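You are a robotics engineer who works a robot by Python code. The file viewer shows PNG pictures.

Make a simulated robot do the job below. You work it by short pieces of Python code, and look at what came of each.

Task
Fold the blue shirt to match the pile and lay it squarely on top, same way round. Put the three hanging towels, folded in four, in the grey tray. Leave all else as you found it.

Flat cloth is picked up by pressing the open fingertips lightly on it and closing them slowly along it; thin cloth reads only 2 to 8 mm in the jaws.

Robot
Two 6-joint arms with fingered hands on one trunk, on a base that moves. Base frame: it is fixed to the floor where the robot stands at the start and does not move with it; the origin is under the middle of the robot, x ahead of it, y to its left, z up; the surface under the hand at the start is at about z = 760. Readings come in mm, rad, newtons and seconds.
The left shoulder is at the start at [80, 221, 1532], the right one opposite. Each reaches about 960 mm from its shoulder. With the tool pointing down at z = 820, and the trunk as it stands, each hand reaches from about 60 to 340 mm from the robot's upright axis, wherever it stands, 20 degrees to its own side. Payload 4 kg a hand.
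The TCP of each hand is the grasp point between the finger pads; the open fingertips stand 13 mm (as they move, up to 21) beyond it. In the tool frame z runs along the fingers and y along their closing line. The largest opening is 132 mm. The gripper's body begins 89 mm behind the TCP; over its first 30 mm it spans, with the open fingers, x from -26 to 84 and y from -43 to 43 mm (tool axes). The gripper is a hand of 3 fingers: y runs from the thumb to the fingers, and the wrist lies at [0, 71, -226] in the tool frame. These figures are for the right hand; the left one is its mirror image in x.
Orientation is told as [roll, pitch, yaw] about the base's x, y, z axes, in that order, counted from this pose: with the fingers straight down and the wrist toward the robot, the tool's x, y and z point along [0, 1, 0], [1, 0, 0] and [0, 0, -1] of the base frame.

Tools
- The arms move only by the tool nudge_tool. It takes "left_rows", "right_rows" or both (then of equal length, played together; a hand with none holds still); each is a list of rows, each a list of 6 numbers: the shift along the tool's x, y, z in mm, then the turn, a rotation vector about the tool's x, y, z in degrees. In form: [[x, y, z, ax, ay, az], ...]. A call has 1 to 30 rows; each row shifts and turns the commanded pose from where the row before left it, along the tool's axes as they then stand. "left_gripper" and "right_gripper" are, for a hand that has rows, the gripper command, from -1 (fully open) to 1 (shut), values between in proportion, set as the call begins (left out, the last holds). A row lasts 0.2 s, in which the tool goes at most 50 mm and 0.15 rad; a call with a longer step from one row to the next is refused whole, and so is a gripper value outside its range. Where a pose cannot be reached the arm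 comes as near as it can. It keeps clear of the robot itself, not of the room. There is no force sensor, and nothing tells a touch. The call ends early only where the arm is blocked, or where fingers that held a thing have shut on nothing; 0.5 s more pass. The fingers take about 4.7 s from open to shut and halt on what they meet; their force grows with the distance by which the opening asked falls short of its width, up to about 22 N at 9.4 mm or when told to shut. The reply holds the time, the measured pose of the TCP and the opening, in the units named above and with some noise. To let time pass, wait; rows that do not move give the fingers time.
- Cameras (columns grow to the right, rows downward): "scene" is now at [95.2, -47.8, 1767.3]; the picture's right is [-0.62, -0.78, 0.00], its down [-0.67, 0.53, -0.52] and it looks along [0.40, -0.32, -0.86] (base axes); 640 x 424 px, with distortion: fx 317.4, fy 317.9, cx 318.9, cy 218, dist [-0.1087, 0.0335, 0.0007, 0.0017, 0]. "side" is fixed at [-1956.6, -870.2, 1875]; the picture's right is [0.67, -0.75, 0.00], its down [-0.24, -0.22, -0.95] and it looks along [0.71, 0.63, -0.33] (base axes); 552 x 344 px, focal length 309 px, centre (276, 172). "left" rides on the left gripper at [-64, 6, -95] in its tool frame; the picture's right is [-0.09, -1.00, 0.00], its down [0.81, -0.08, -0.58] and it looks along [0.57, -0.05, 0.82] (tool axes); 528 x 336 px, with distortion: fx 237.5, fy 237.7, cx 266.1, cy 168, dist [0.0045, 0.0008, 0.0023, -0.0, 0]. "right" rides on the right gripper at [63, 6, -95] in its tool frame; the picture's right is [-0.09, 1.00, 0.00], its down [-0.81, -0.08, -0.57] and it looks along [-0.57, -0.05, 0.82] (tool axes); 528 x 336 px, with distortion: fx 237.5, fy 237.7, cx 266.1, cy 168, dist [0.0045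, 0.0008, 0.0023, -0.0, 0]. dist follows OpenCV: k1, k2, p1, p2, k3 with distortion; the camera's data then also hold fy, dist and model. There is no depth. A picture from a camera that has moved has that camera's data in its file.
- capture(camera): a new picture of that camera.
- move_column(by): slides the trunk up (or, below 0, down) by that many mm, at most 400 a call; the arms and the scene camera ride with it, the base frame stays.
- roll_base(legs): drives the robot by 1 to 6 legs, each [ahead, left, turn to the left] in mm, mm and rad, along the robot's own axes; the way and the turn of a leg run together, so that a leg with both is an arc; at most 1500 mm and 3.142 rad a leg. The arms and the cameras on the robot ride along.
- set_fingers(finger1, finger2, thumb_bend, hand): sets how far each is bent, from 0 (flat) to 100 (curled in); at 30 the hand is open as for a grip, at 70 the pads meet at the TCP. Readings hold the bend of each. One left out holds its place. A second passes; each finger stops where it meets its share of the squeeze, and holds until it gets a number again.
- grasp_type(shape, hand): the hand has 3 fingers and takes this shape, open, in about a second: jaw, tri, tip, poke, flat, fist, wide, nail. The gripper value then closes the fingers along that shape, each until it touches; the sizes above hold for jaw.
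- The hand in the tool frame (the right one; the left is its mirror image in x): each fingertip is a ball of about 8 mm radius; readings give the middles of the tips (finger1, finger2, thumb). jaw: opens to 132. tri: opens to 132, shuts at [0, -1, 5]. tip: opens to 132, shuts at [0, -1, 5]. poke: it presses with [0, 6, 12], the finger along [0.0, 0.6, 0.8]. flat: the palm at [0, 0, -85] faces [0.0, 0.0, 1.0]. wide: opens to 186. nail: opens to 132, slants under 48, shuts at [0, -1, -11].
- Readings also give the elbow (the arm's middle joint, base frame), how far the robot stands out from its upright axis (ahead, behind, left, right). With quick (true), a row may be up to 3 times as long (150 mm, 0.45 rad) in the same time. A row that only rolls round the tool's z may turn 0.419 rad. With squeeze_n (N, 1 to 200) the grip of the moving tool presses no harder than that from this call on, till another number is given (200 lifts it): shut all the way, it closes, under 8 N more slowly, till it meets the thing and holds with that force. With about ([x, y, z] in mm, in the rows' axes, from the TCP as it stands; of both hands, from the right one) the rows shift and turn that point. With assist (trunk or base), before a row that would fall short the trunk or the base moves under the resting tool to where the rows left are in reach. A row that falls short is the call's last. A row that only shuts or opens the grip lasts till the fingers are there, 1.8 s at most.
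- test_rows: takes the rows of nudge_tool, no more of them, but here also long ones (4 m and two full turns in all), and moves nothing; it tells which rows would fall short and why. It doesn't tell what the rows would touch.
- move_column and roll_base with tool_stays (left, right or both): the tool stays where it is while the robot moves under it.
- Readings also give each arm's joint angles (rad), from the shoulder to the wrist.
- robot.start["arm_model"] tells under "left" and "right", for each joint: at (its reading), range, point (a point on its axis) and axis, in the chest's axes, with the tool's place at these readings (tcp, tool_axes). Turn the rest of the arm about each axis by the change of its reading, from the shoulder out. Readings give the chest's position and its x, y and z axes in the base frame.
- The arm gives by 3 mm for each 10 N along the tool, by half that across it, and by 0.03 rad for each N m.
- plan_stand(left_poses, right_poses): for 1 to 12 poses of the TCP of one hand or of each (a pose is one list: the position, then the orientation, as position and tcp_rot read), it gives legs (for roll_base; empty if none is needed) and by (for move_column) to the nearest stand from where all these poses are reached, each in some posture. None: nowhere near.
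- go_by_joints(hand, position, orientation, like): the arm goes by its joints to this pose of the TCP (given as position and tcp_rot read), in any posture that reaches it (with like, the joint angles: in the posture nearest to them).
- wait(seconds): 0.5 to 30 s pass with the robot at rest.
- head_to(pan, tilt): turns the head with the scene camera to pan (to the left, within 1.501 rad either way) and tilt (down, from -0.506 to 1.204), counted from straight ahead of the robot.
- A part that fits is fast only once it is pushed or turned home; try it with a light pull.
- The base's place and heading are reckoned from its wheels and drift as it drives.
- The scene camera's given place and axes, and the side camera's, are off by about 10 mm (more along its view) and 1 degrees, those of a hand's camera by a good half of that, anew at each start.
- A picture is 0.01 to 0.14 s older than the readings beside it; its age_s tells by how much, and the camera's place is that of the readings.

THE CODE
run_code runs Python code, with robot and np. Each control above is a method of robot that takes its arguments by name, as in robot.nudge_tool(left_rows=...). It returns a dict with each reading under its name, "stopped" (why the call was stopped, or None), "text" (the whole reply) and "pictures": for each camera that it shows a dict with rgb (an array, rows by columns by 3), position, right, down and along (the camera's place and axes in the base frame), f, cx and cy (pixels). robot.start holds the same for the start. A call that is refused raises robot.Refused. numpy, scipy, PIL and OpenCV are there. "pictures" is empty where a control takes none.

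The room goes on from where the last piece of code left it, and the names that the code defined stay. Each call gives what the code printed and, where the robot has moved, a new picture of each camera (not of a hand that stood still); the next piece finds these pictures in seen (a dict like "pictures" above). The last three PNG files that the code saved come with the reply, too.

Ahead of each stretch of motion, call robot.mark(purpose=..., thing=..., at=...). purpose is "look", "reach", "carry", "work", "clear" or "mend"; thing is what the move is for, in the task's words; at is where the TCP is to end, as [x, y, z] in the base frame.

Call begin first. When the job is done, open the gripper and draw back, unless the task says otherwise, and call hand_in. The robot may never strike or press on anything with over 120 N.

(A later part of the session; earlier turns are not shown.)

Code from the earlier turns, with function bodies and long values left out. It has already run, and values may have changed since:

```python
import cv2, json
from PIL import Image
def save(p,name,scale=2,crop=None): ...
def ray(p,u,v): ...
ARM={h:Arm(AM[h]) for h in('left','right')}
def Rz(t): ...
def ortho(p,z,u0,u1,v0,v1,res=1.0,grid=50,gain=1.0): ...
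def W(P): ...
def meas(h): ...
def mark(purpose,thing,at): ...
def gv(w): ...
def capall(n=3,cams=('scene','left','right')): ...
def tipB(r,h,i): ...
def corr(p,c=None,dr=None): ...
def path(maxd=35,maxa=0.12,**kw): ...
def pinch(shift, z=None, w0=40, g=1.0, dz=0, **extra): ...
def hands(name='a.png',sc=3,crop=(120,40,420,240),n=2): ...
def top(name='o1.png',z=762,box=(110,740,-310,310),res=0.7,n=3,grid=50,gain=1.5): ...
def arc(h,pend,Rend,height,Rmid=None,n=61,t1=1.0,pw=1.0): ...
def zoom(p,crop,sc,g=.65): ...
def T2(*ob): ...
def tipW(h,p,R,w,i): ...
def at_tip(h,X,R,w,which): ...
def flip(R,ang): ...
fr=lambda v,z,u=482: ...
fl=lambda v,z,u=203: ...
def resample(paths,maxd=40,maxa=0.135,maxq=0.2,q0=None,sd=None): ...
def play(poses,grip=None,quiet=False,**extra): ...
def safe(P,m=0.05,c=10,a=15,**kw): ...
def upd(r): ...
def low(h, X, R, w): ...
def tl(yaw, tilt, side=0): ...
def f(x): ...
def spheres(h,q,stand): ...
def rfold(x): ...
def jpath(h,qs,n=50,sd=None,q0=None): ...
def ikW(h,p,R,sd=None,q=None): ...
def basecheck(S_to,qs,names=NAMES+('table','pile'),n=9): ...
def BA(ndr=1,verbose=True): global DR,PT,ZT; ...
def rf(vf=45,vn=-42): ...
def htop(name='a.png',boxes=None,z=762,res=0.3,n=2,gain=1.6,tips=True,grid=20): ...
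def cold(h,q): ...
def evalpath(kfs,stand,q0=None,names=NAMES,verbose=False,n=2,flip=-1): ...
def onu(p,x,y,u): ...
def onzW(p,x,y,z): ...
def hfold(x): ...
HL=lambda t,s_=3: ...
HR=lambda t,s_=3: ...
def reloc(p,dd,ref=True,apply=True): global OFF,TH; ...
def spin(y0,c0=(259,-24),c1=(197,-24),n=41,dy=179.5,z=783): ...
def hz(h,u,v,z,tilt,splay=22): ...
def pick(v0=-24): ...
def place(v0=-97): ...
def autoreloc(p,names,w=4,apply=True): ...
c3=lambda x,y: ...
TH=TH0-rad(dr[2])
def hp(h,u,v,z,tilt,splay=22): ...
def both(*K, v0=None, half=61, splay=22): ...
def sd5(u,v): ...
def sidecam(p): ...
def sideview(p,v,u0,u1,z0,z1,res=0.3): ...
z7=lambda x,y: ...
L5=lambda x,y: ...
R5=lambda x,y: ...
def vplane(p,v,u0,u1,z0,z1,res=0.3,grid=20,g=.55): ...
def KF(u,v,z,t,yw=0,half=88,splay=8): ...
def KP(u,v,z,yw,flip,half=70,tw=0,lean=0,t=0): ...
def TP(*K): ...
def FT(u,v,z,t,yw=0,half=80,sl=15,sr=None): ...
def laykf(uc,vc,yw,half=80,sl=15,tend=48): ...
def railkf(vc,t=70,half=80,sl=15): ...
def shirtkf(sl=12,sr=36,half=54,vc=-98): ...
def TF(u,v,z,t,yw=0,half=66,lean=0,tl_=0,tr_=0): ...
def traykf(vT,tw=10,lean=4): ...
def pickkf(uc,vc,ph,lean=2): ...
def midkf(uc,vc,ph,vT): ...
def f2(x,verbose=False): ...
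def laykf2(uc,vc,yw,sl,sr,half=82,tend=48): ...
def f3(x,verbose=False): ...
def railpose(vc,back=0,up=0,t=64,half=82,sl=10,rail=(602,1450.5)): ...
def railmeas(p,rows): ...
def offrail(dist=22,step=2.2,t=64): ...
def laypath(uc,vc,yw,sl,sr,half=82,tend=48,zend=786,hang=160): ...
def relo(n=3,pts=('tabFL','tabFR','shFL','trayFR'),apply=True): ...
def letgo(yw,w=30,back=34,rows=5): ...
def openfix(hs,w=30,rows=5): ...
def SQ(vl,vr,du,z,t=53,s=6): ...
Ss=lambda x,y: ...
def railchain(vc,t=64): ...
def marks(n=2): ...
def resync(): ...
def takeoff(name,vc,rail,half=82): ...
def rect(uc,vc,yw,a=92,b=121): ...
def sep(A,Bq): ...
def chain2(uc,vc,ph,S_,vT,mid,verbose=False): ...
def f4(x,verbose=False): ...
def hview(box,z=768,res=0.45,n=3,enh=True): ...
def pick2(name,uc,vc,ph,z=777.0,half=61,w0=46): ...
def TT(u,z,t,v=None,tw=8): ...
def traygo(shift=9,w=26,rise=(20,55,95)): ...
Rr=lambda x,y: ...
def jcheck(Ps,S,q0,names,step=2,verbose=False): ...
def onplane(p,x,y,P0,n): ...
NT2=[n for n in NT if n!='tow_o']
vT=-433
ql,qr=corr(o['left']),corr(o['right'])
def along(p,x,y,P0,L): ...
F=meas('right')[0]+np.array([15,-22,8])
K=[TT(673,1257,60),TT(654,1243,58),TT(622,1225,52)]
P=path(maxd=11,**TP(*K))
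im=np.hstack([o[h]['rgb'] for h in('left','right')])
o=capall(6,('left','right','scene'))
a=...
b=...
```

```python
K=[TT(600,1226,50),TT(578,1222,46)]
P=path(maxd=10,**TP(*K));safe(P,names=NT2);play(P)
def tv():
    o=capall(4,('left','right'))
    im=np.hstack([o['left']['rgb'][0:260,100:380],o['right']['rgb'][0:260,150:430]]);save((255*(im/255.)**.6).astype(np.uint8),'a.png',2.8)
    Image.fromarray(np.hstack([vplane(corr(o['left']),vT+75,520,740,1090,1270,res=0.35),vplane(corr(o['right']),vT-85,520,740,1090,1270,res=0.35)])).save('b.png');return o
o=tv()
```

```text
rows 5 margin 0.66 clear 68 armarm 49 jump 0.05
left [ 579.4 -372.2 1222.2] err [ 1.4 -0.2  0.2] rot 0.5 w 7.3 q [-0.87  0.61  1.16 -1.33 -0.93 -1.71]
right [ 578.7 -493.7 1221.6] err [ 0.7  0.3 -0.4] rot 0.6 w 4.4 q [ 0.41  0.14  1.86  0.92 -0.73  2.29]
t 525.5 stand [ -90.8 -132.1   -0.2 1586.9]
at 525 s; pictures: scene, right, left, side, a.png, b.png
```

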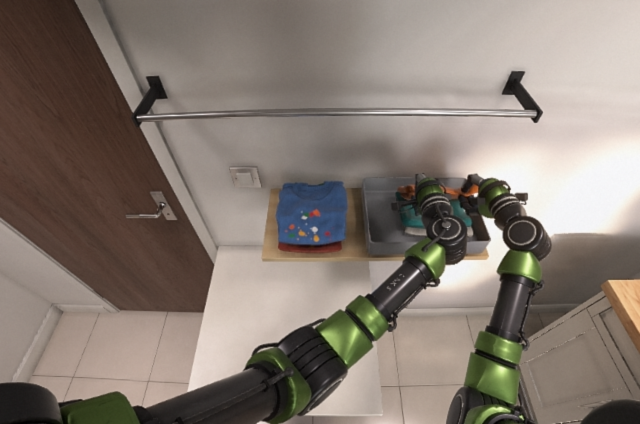

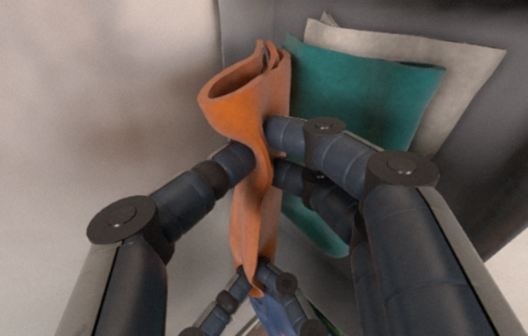

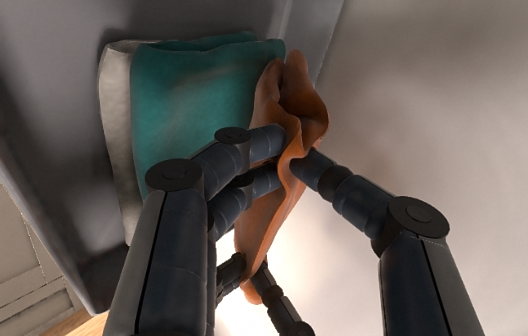

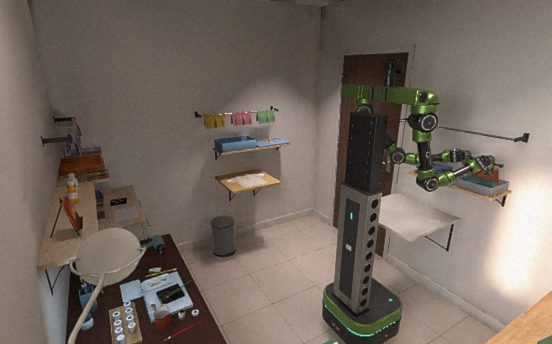

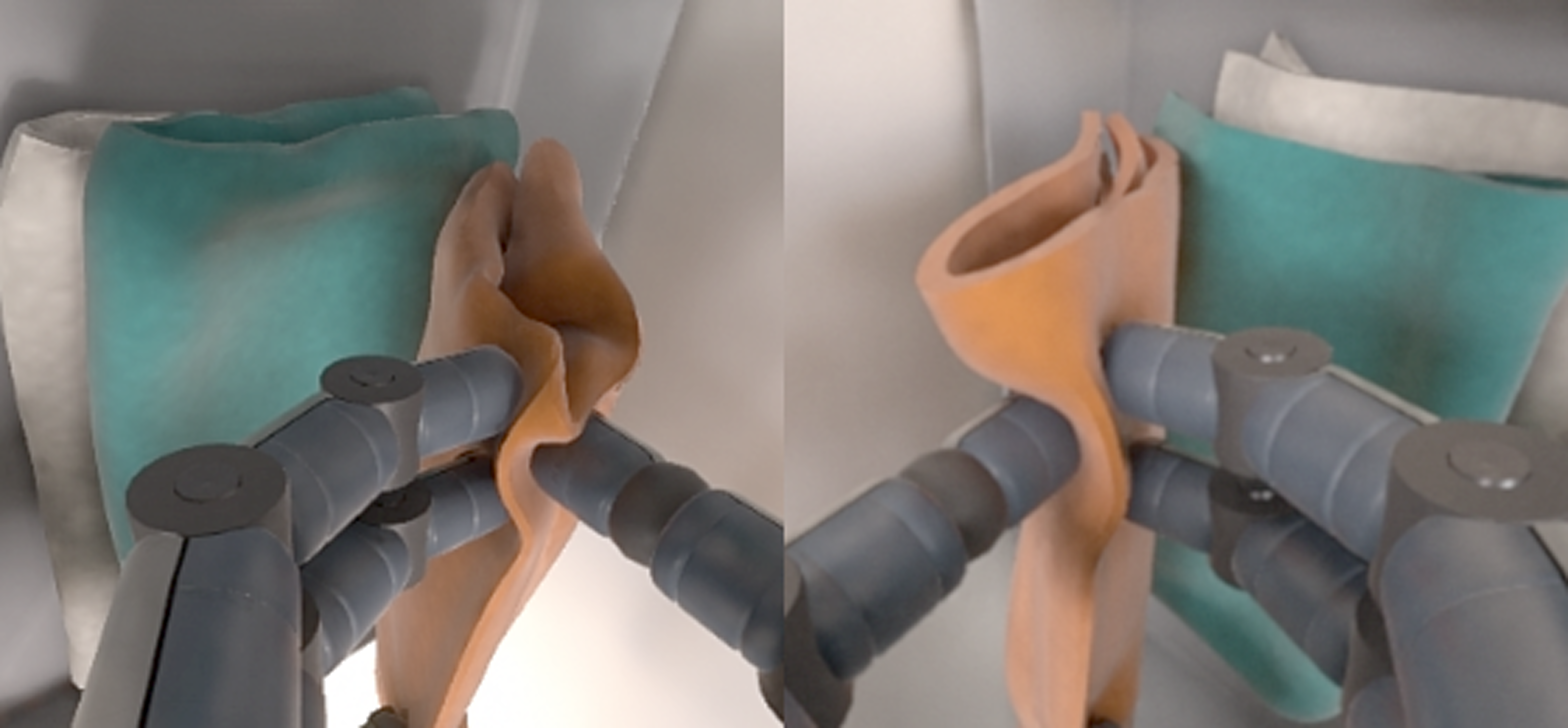

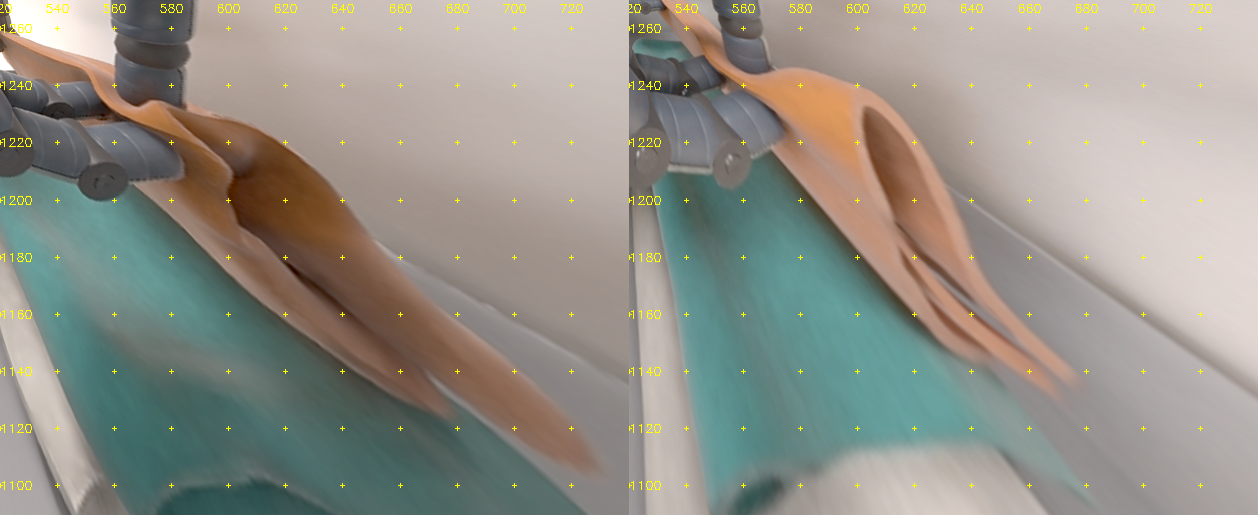

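```python
K=[TT(563,1198,38),TT(552,1169,29)]
P=path(maxd=10,**TP(*K));safe(P,names=NT2);play(P)
o=tv()
```

```text
rows 6 margin 0.50 clear 22 armarm 42 jump 0.07
left [ 553.5 -372.2 1170.5] err [ 1.5 -0.2  1.5] rot 0.7 w 7.0 q [-0.85  0.64  1.12 -1.01 -1.02 -1.9 ]
right [ 552.5 -493.8 1168.8] err [ 0.5  0.2 -0.2] rot 0.6 w 4.4 q [ 0.4   0.17  1.83  0.66 -0.95  2.5 ]
t 527.3 stand [ -90.4 -132.3   -0.3 1586.9]
at 527 s; pictures: scene, right, left, side, a.png, b.png
```

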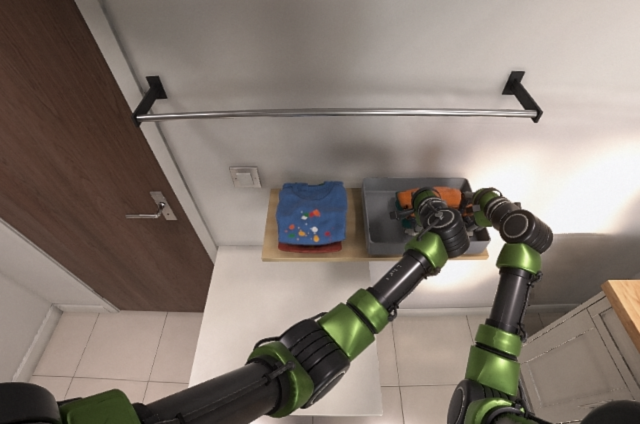

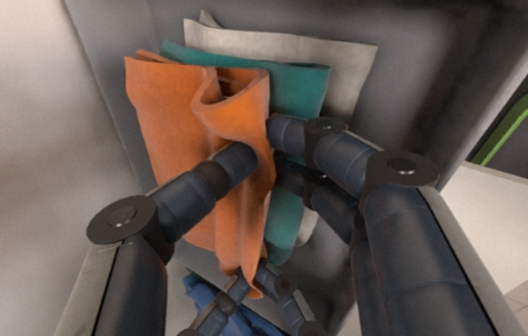

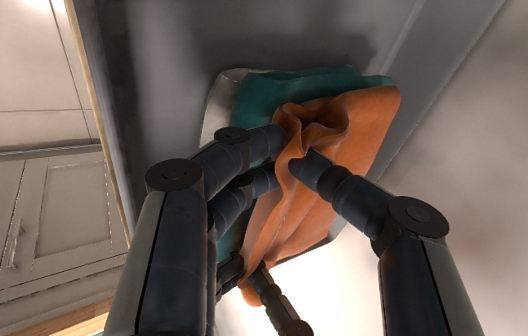

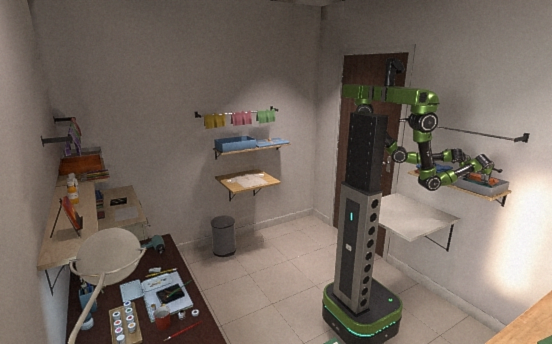

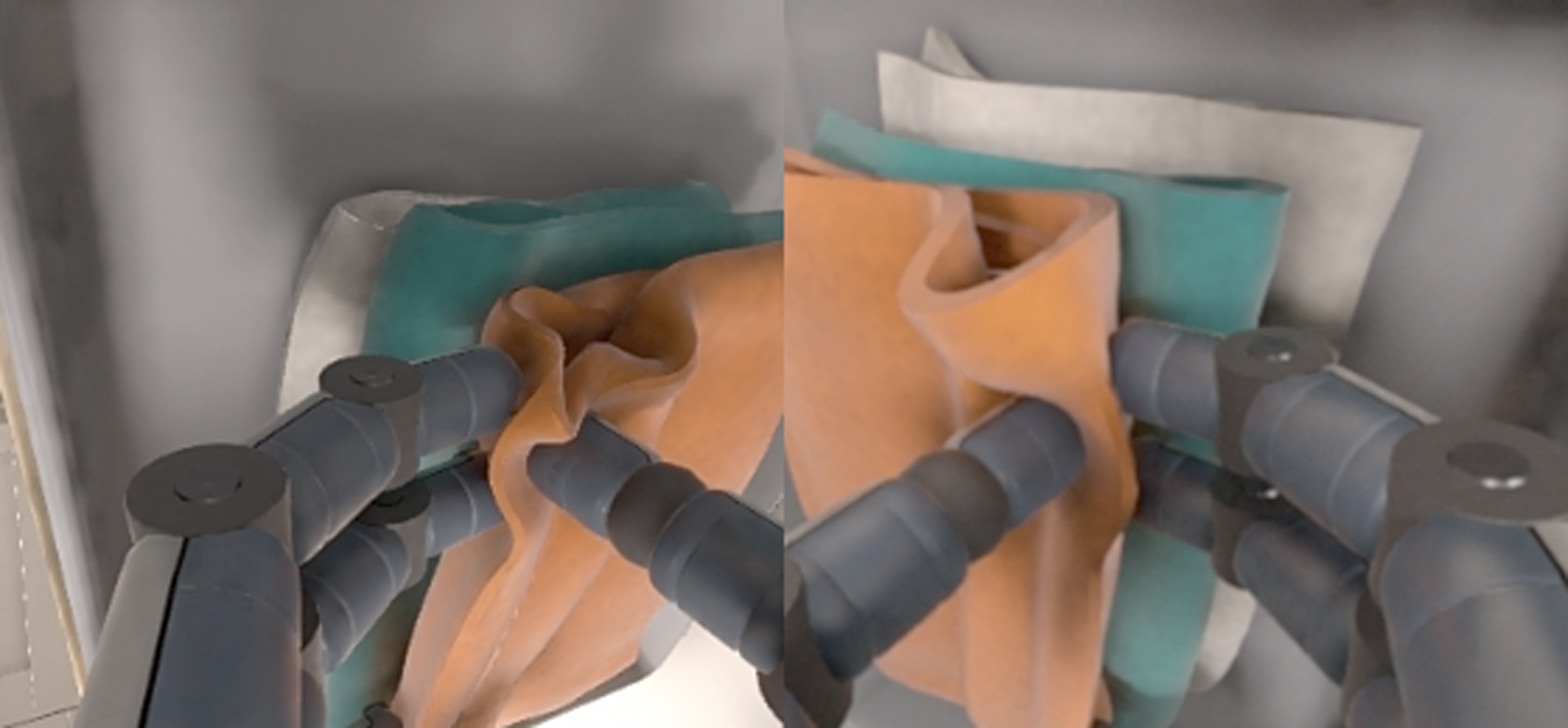

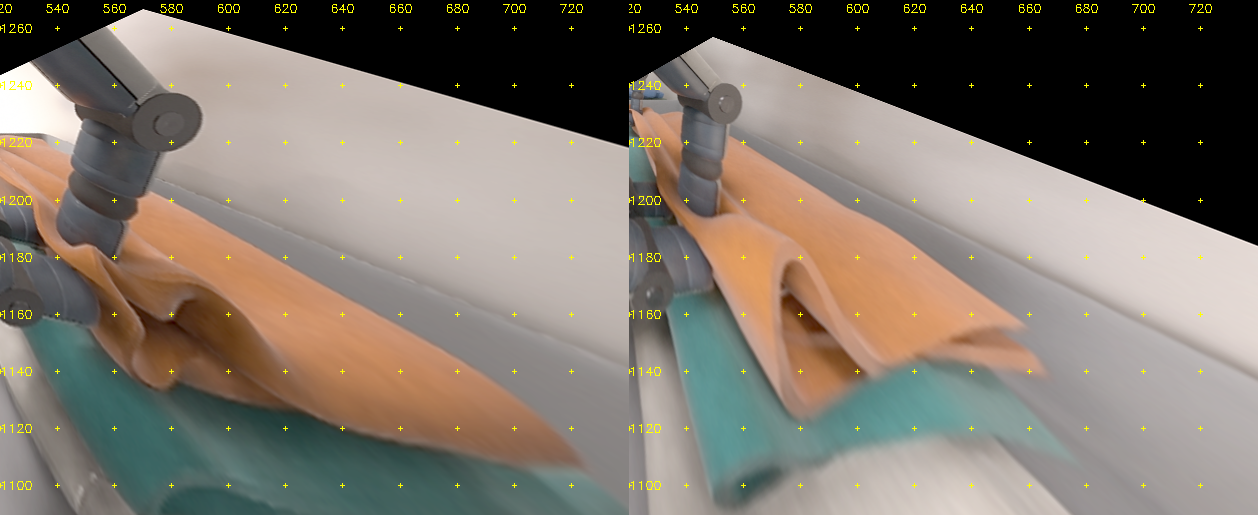

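```python
P=path(maxd=6,**TP(TT(541,1167,29)));safe(P,names=NT2,c=6);play(P,quiet=True)
mark('clear','orange towel',(505,-359,1255))
NT=NT2
traygo()
o=capall(4,('left','right'))
im=np.hstack([o['left']['rgb'][20:280,130:410],o['right']['rgb'][0:260,120:400]]);save((255*(im/255.)**.65).astype(np.uint8),'a.png',2.8)
```

```text
rows 2 margin 0.50 clear 14 armarm 42 jump 0.02
rows 6 margin 0.36 clear 31 armarm 44 jump 0.06
left [ 504.5 -359.8 1254.5] err [1.5 2.7 0.5] rot 0.6 w 27.5 q [-0.9   0.58  1.48 -0.92 -1.24 -2.13]
right [ 502.7 -500.  1253.6] err [-0.2  1.1 -0.6] rot 0.6 w 26.2 q [ 0.46  0.17  2.1   0.63 -1.21  2.64]
t 532.7 stand [ -91.  -132.2   -0.2 1586.9]
at 533 s; pictures: scene, right, left, side, a.png
```

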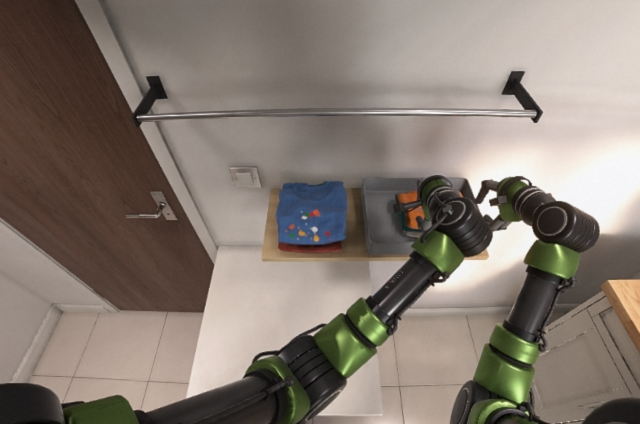

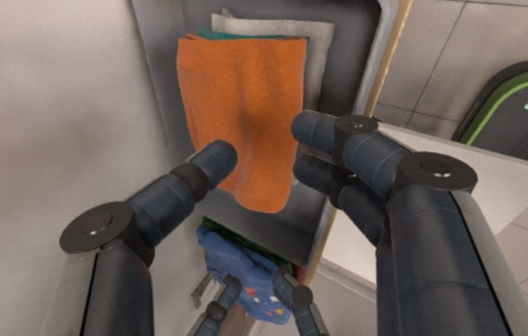

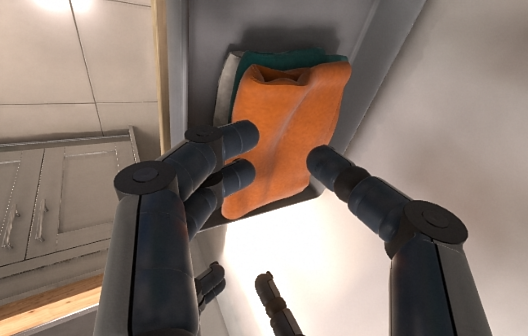

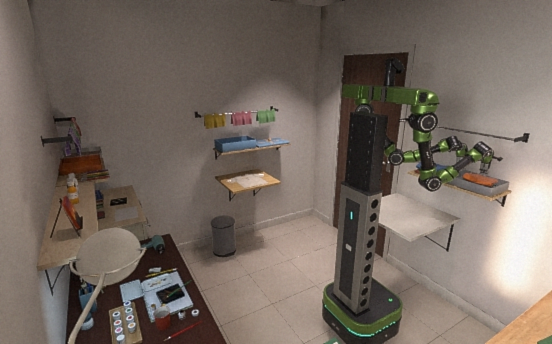

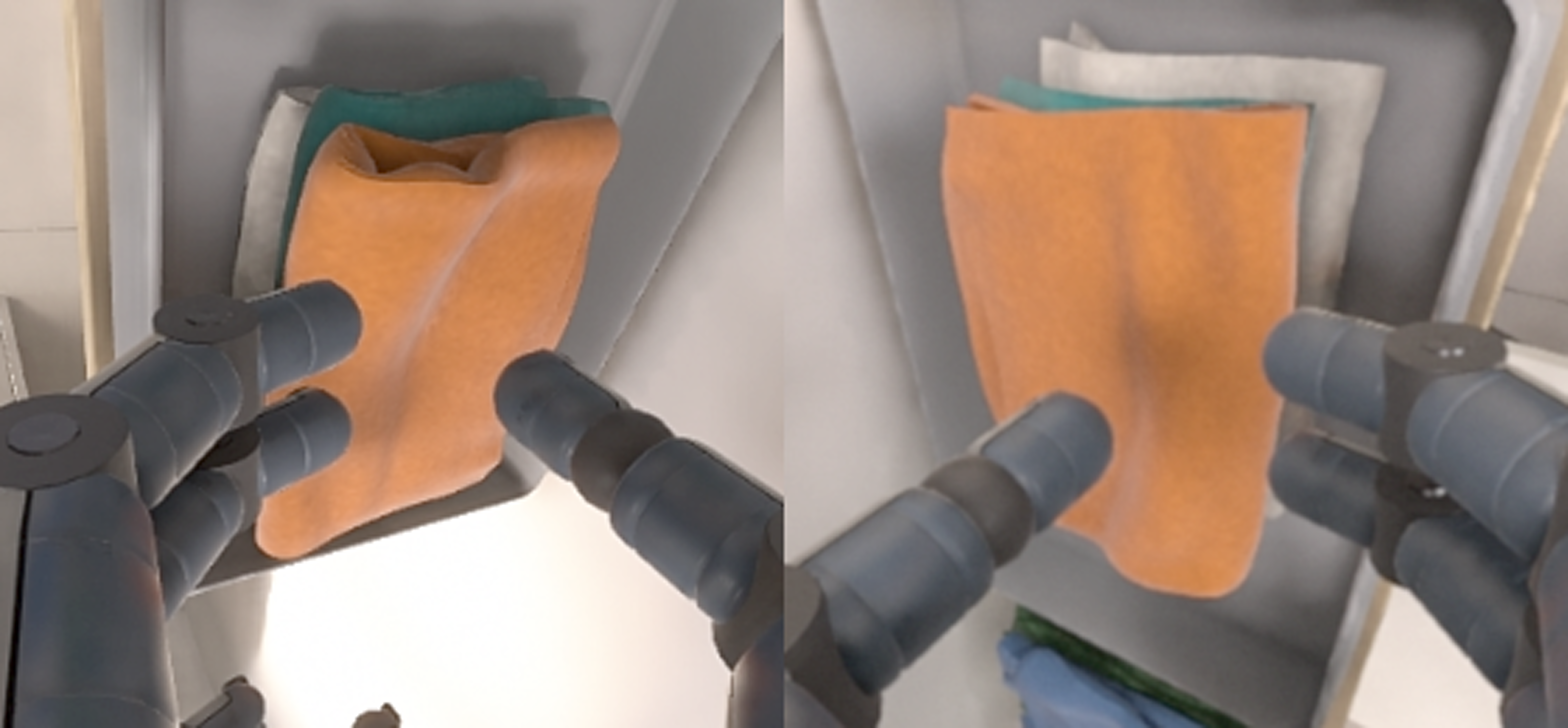

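```python
o=capall(6,('left','right','scene'));ql,qr=corr(o['left']),corr(o['right'])
print(W(ql['position']),W(qr['position']))
rows=[]
for z in(1150,1165,1180):
    rows.append(np.hstack([(255*(ortho(q,z,490,710,-580,-300,0.55,50,1.0)/255.)**.7).astype(np.uint8) for q in(ql,qr,corr(o['scene']))]))
Image.fromarray(np.vstack(rows)).save('a.png')
save((255*(o['left']['rgb'][30:130,210:370]/255.)**.6).astype(np.uint8),'b.png',8)
```

```text
[ 435.53 -286.48 1328.43] [ 460.72 -568.71 1333.59]
at 533 s; pictures: a.png, b.png
```

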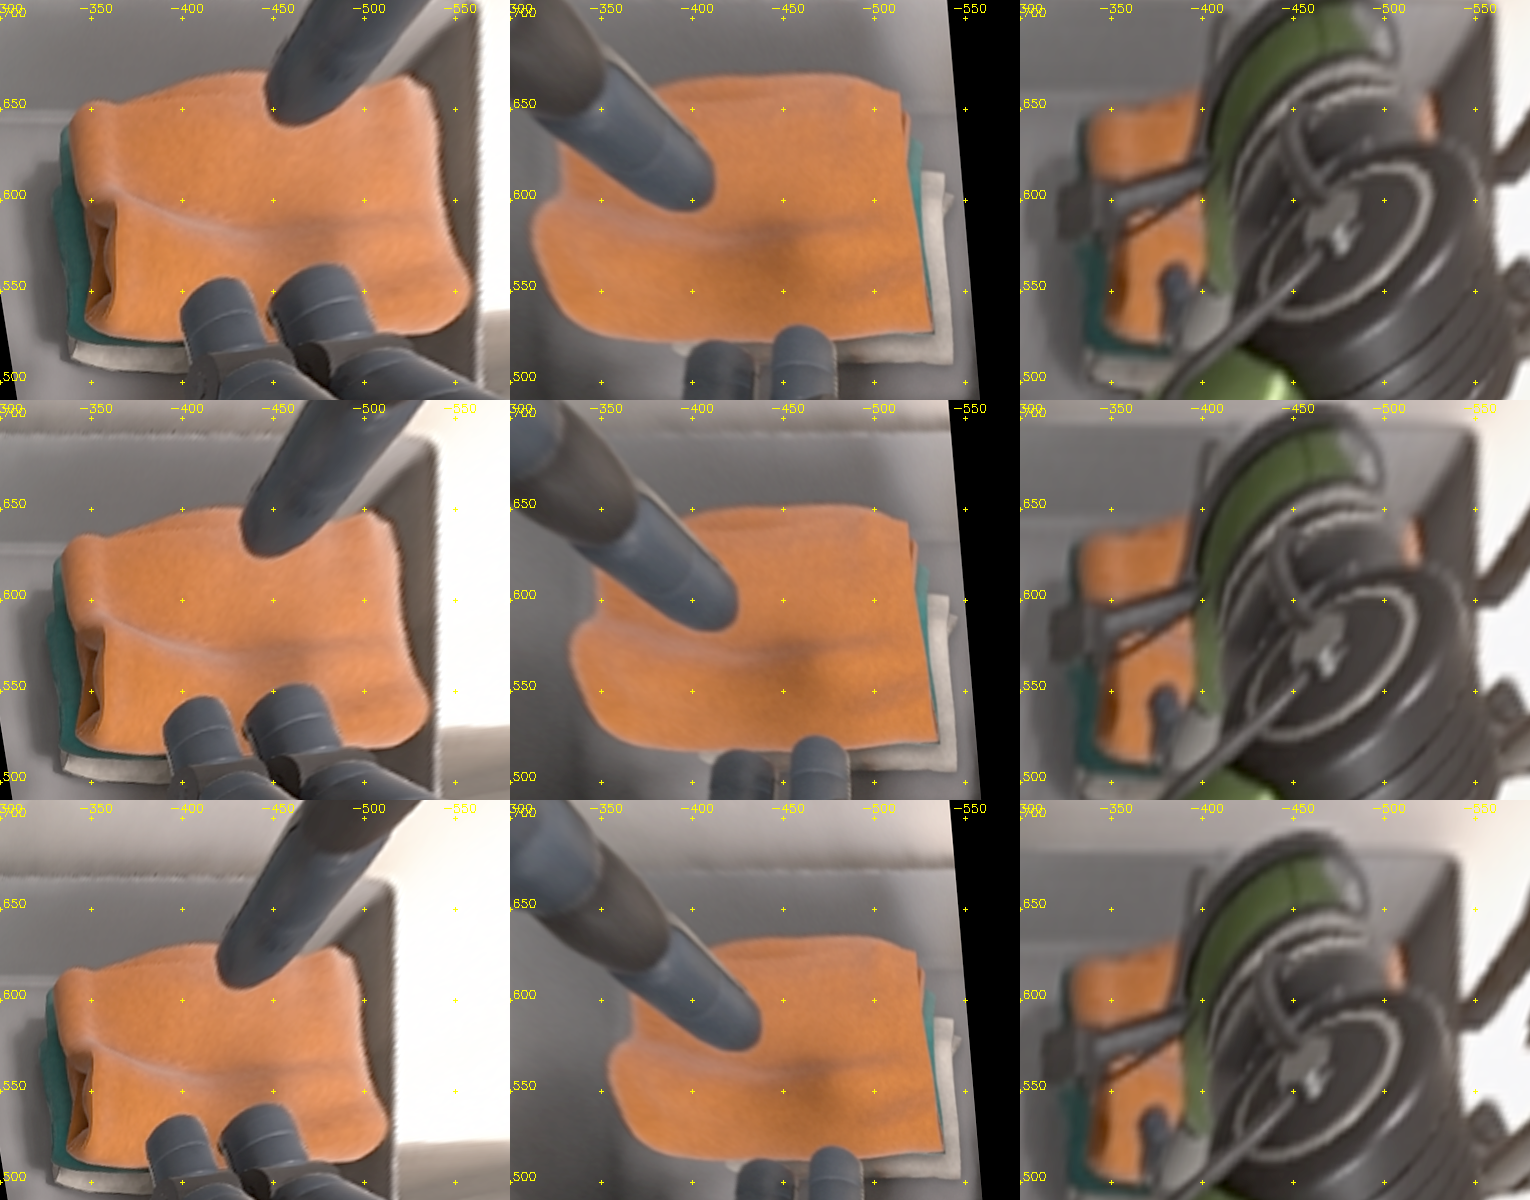

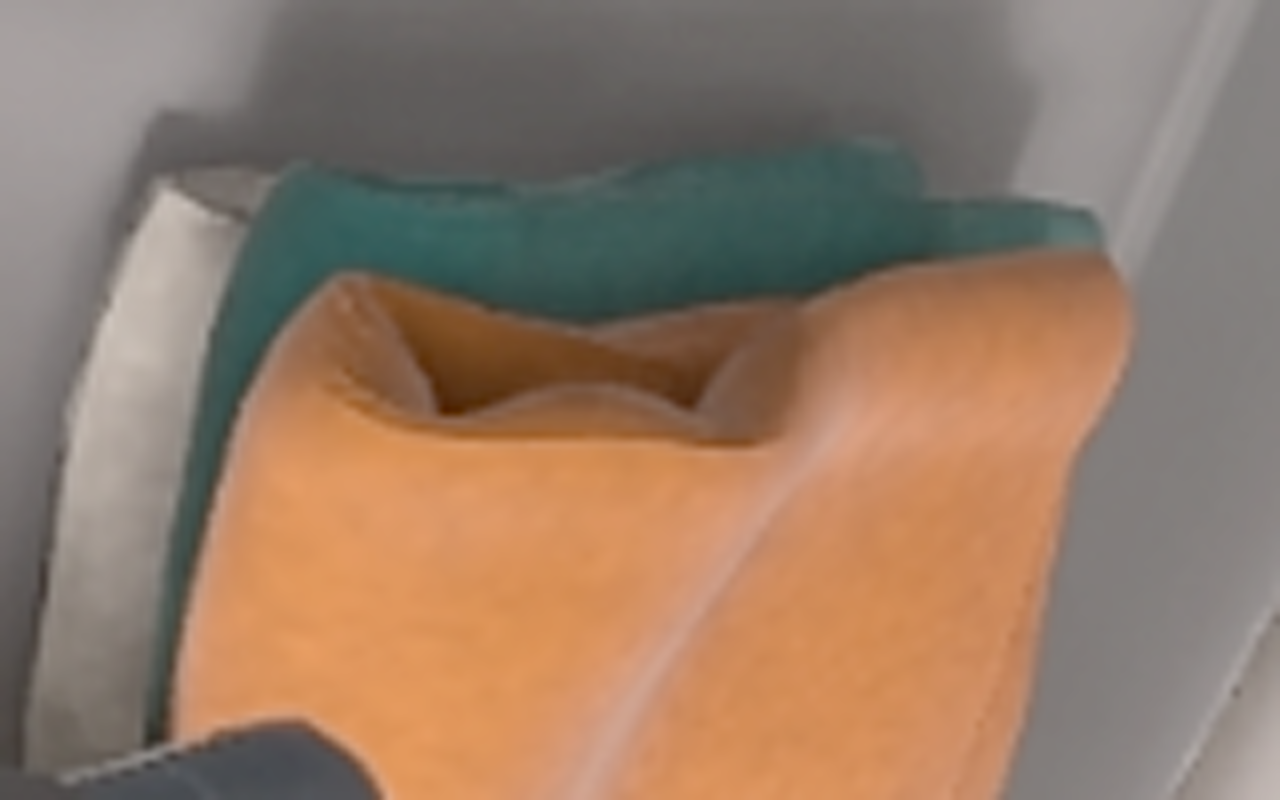

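```python
def PT(u,z,t): return TF(u,-437,z,t,0,63,3,6,6)
K=[PT(545,1215,14),PT(555,1180,9),PT(557,1160,8)]
P=path(maxd=12,**TP(*K));safe(P,names=NT,c=8)
mark('work','orange towel',K[-1]['left'][0])
play(P)
o=capall(2,('left','right'));im1=np.hstack([o['left']['rgb'][0:260,130:410],o['right']['rgb'][0:260,120:400]])
K=[PT(554,1195,9),PT(520,1250,16)]
P=path(maxd=16,**TP(*K));safe(P,names=NT,c=8)
mark('clear','orange towel',K[-1]['left'][0])
play(P)
o=capall(4,('left','right'));im2=np.hstack([o['left']['rgb'][20:280,130:410],o['right']['rgb'][0:260,120:400]])
save((255*(np.vstack([im1,im2])/255.)**.65).astype(np.uint8),'a.png',2.4)
ql,qr=corr(o['left']),corr(o['right']);rows=[]
for z in(1150,1165,1180):
    rows.append(np.hstack([(255*(ortho(q,z,490,710,-580,-300,0.55,50,1.0)/255.)**.7).astype(np.uint8) for q in(ql,qr)]))
Image.fromarray(np.vstack(rows)).save('b.png')
```

```text
rows 10 margin 0.24 clear 34 armarm 24 jump 0.09
left [ 558.4 -371.2 1161. ] err [1.4 2.8 1. ] rot 0.5 w 27.5 q [-0.77  0.85  0.85 -0.64 -1.14 -2.13]
right [ 557.  -499.6 1160.8] err [0.  0.4 0.8] rot 0.4 w 26.4 q [ 0.33  0.38  1.67  0.37 -1.27  2.75]
t 535.3 stand [ -90.3 -132.2   -0.3 1587. ]
rows 7 margin 0.22 clear 44 armarm 23 jump 0.08
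left [ 521.7 -371.1 1250.2] err [1.7 2.9 0.2] rot 0.5 w 26.6 q [-0.84  0.74  1.27 -0.73 -1.33 -2.24]
right [ 519.7 -498.9 1249.9] err [-0.3  1.1 -0.1] rot 0.4 w 26.4 q [ 0.38  0.33  1.99  0.42 -1.41  2.79]
t 537.3 stand [ -90.7 -132.4   -0.2 1586.9]
at 537 s; pictures: scene, right, left, side, a.png, b.png
```

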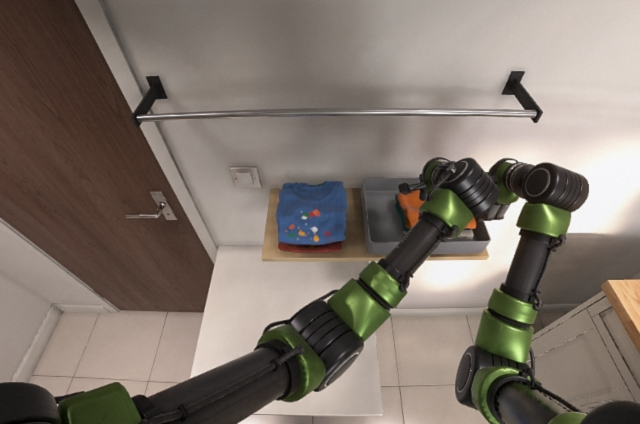

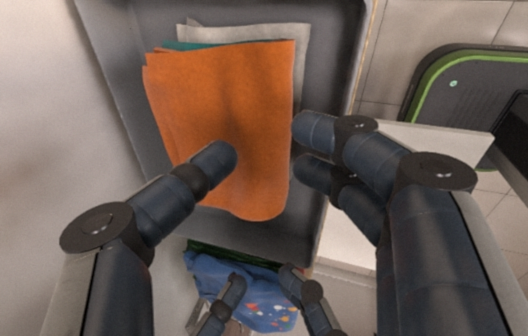

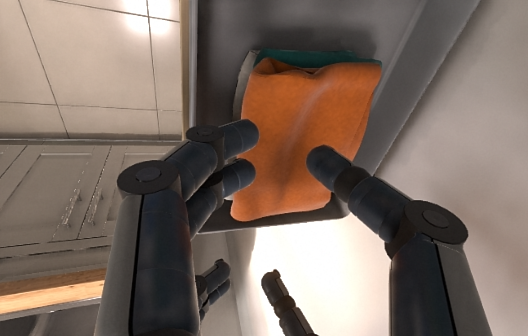

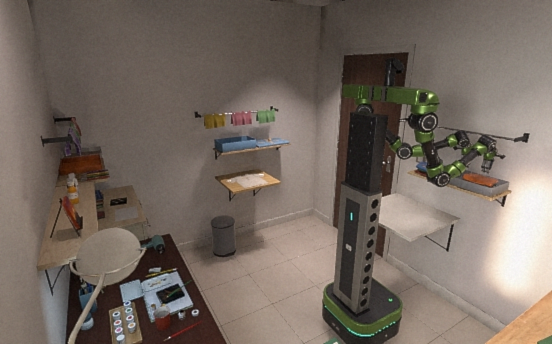

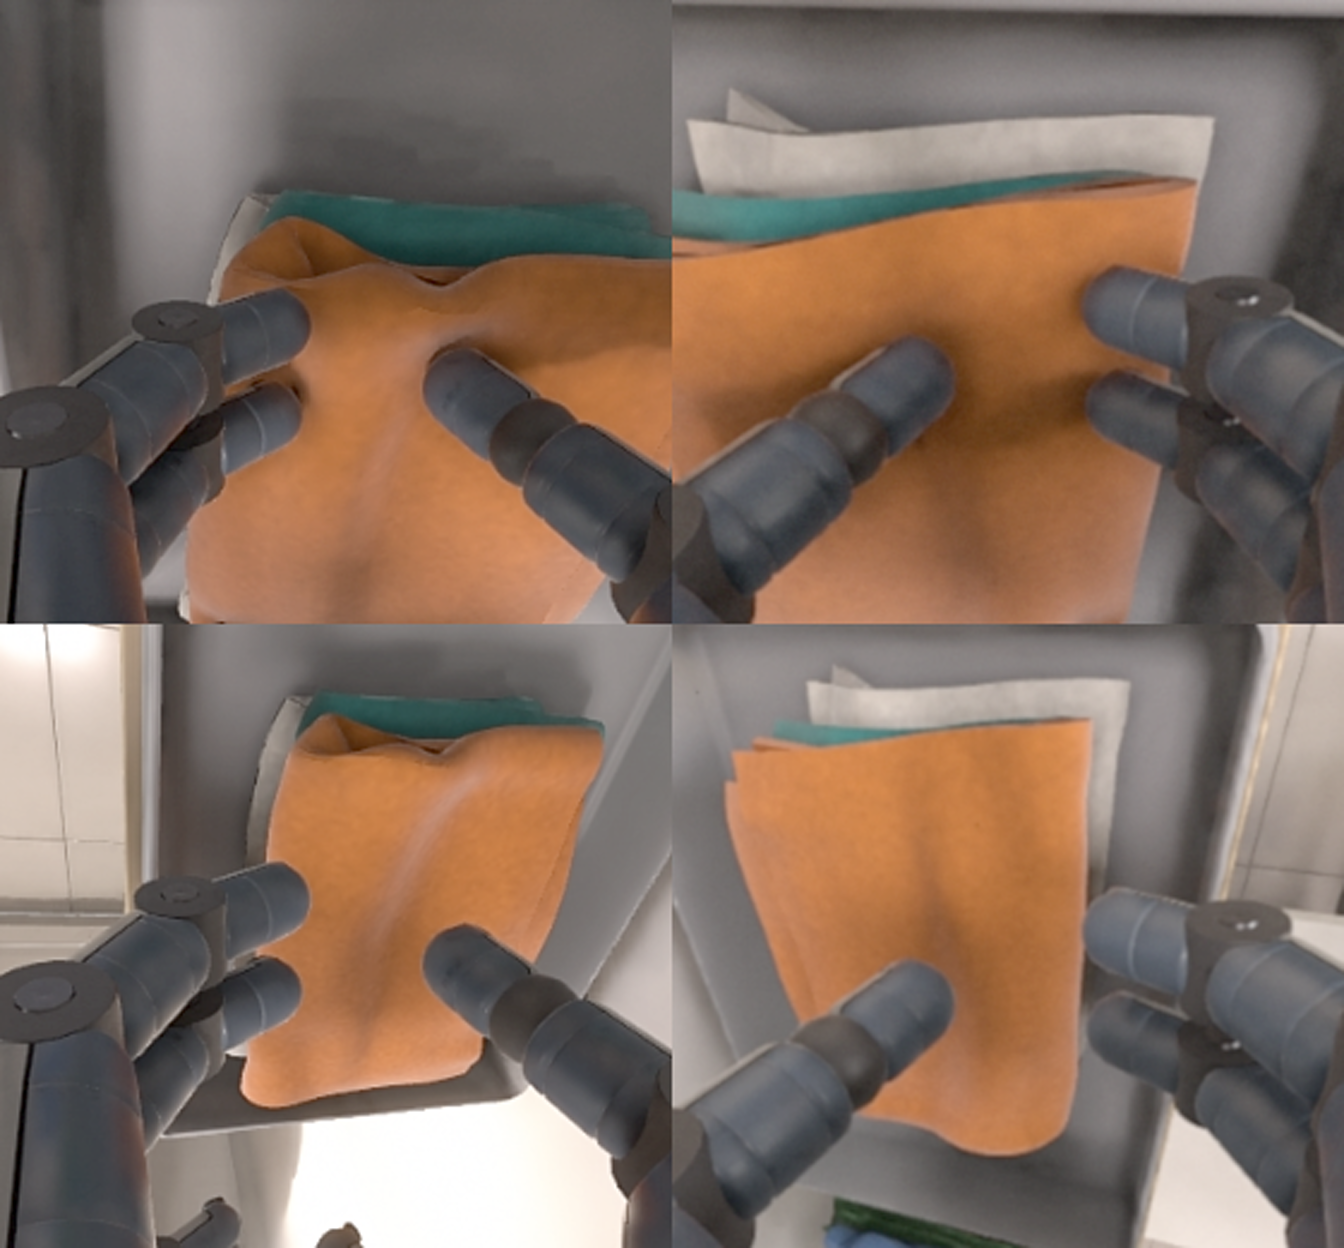

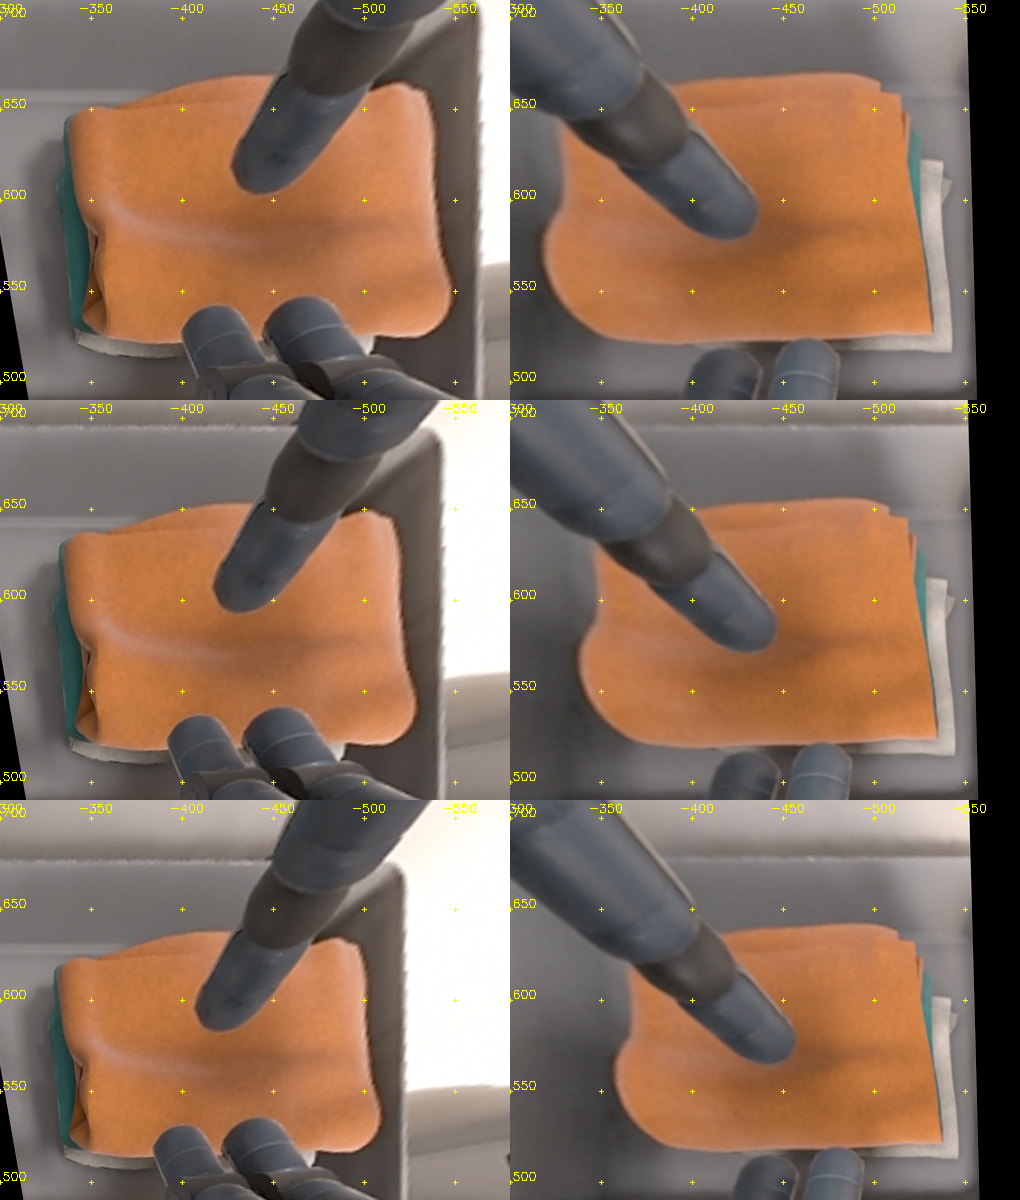

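```python
K=[TF(440,-420,1262,26,4,68,4,8,8),TF(335,-350,1215,28,14,75,4,6,6)]
P=path(maxd=22,**TP(*K));safe(P,names=NT,c=30)
mark('clear','orange towel',K[-1]['left'][0])
play(P,grip={h:-1.0 for h in ARM})
o=capall(4,('scene','left','right','side'))
save((255*(o['scene']['rgb'][150:290,230:520]/255.)**.8).astype(np.uint8),'a.png',5)
im=np.hstack([o[h]['rgb'] for h in('left','right')]);save((255*(im/255.)**.7).astype(np.uint8),'b.png',1.5)
```

```text
rows 11 margin 0.14 clear 108 armarm 27 jump 0.09
left [ 318.1 -275.3 1215. ] err [1.2 1.9 0. ] rot 0.5 w 131.6 q [-1.18  0.22  1.91 -1.18 -1.67 -2.02]
right [ 353.6 -420.  1214.8] err [ 0.5  2.8 -0.2] rot 0.4 w 131.8 q [ 0.54 -0.24  2.43  0.86 -1.32  2.42]
t 540.1 stand [ -92.5 -131.4   -0.2 1586.9]
at 540 s; pictures: scene, right, left, side, a.png, b.png
```

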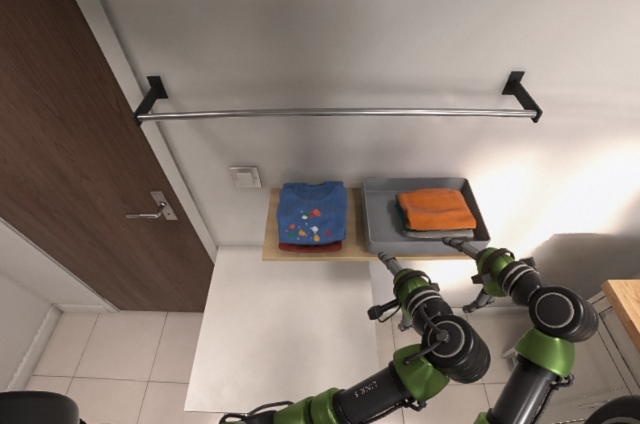

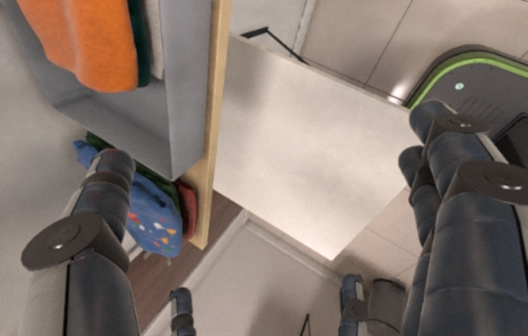

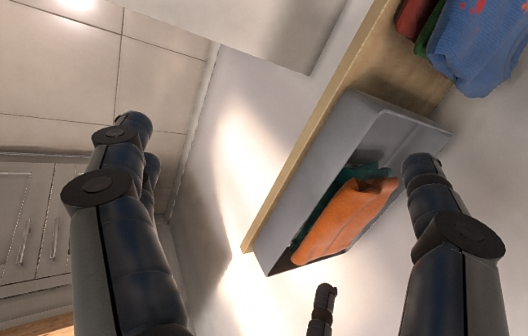

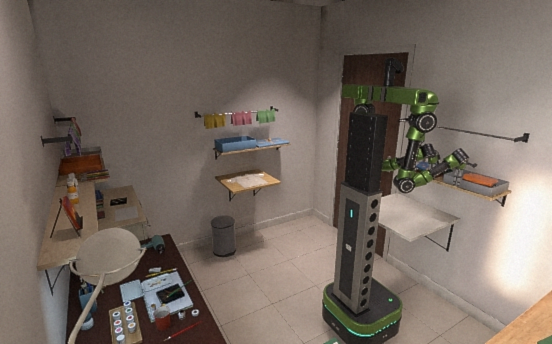

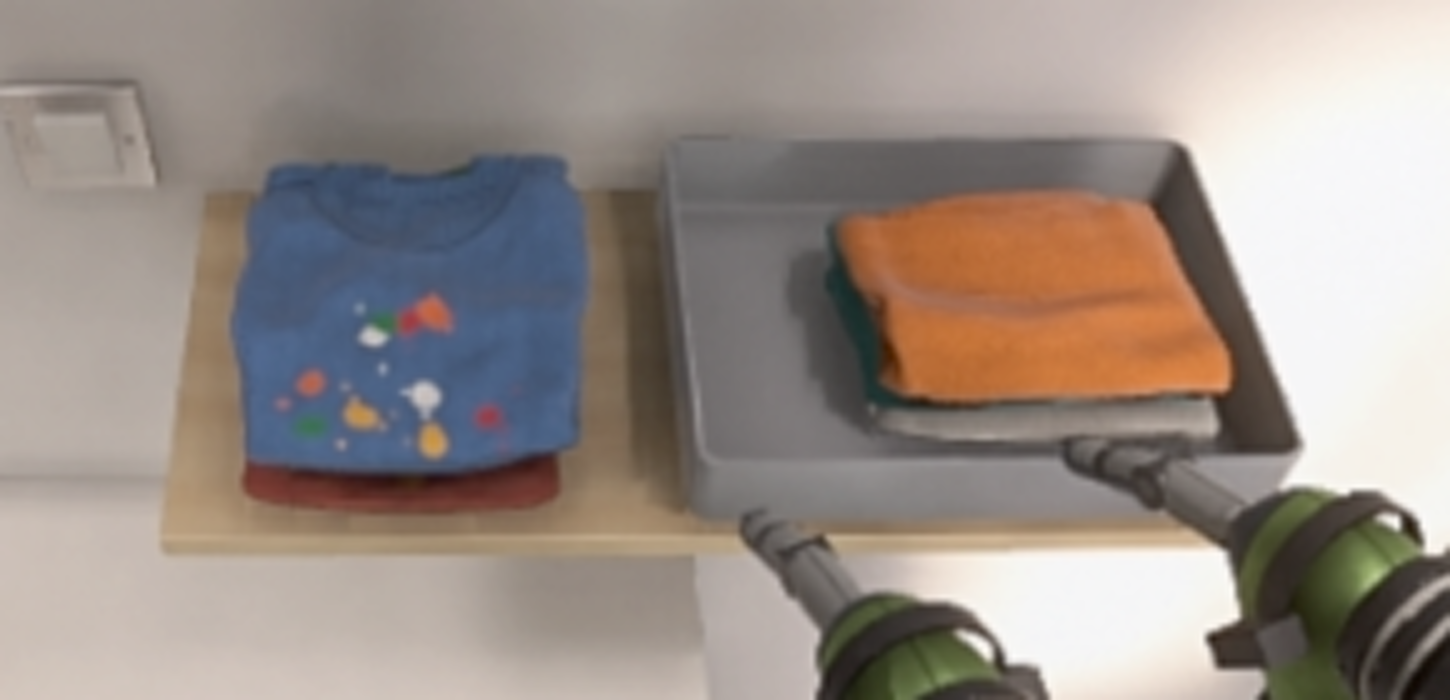

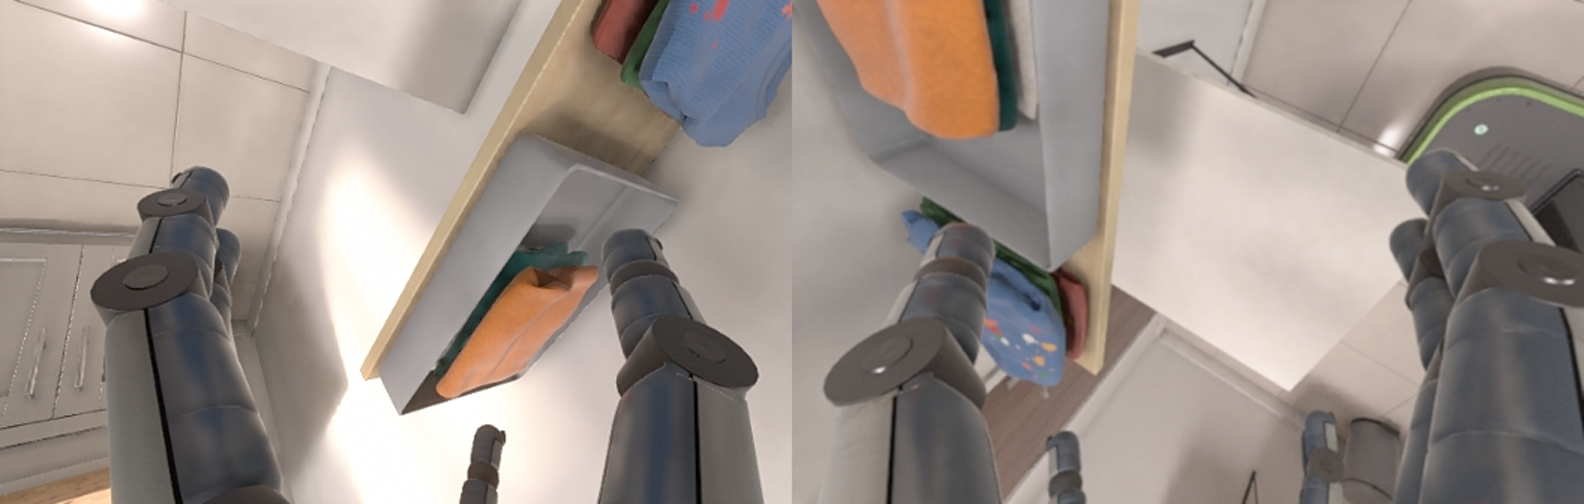

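```python
s0=robot.start['pictures']
a=np.vstack([s0['side']['rgb'],o['side']['rgb']]);save((255*(a/255.)**.7).astype(np.uint8),'a.png',2)
save(s0['scene']['rgb'],'b.png',2)
q=corr(o['scene'])
Image.fromarray((255*(ortho(q,1150,440,750,-600,60,0.5,50,1.0)/255.)**.8).astype(np.uint8)).save('c.png')
```

```text
at 540 s; pictures: a.png, b.png, c.png
```

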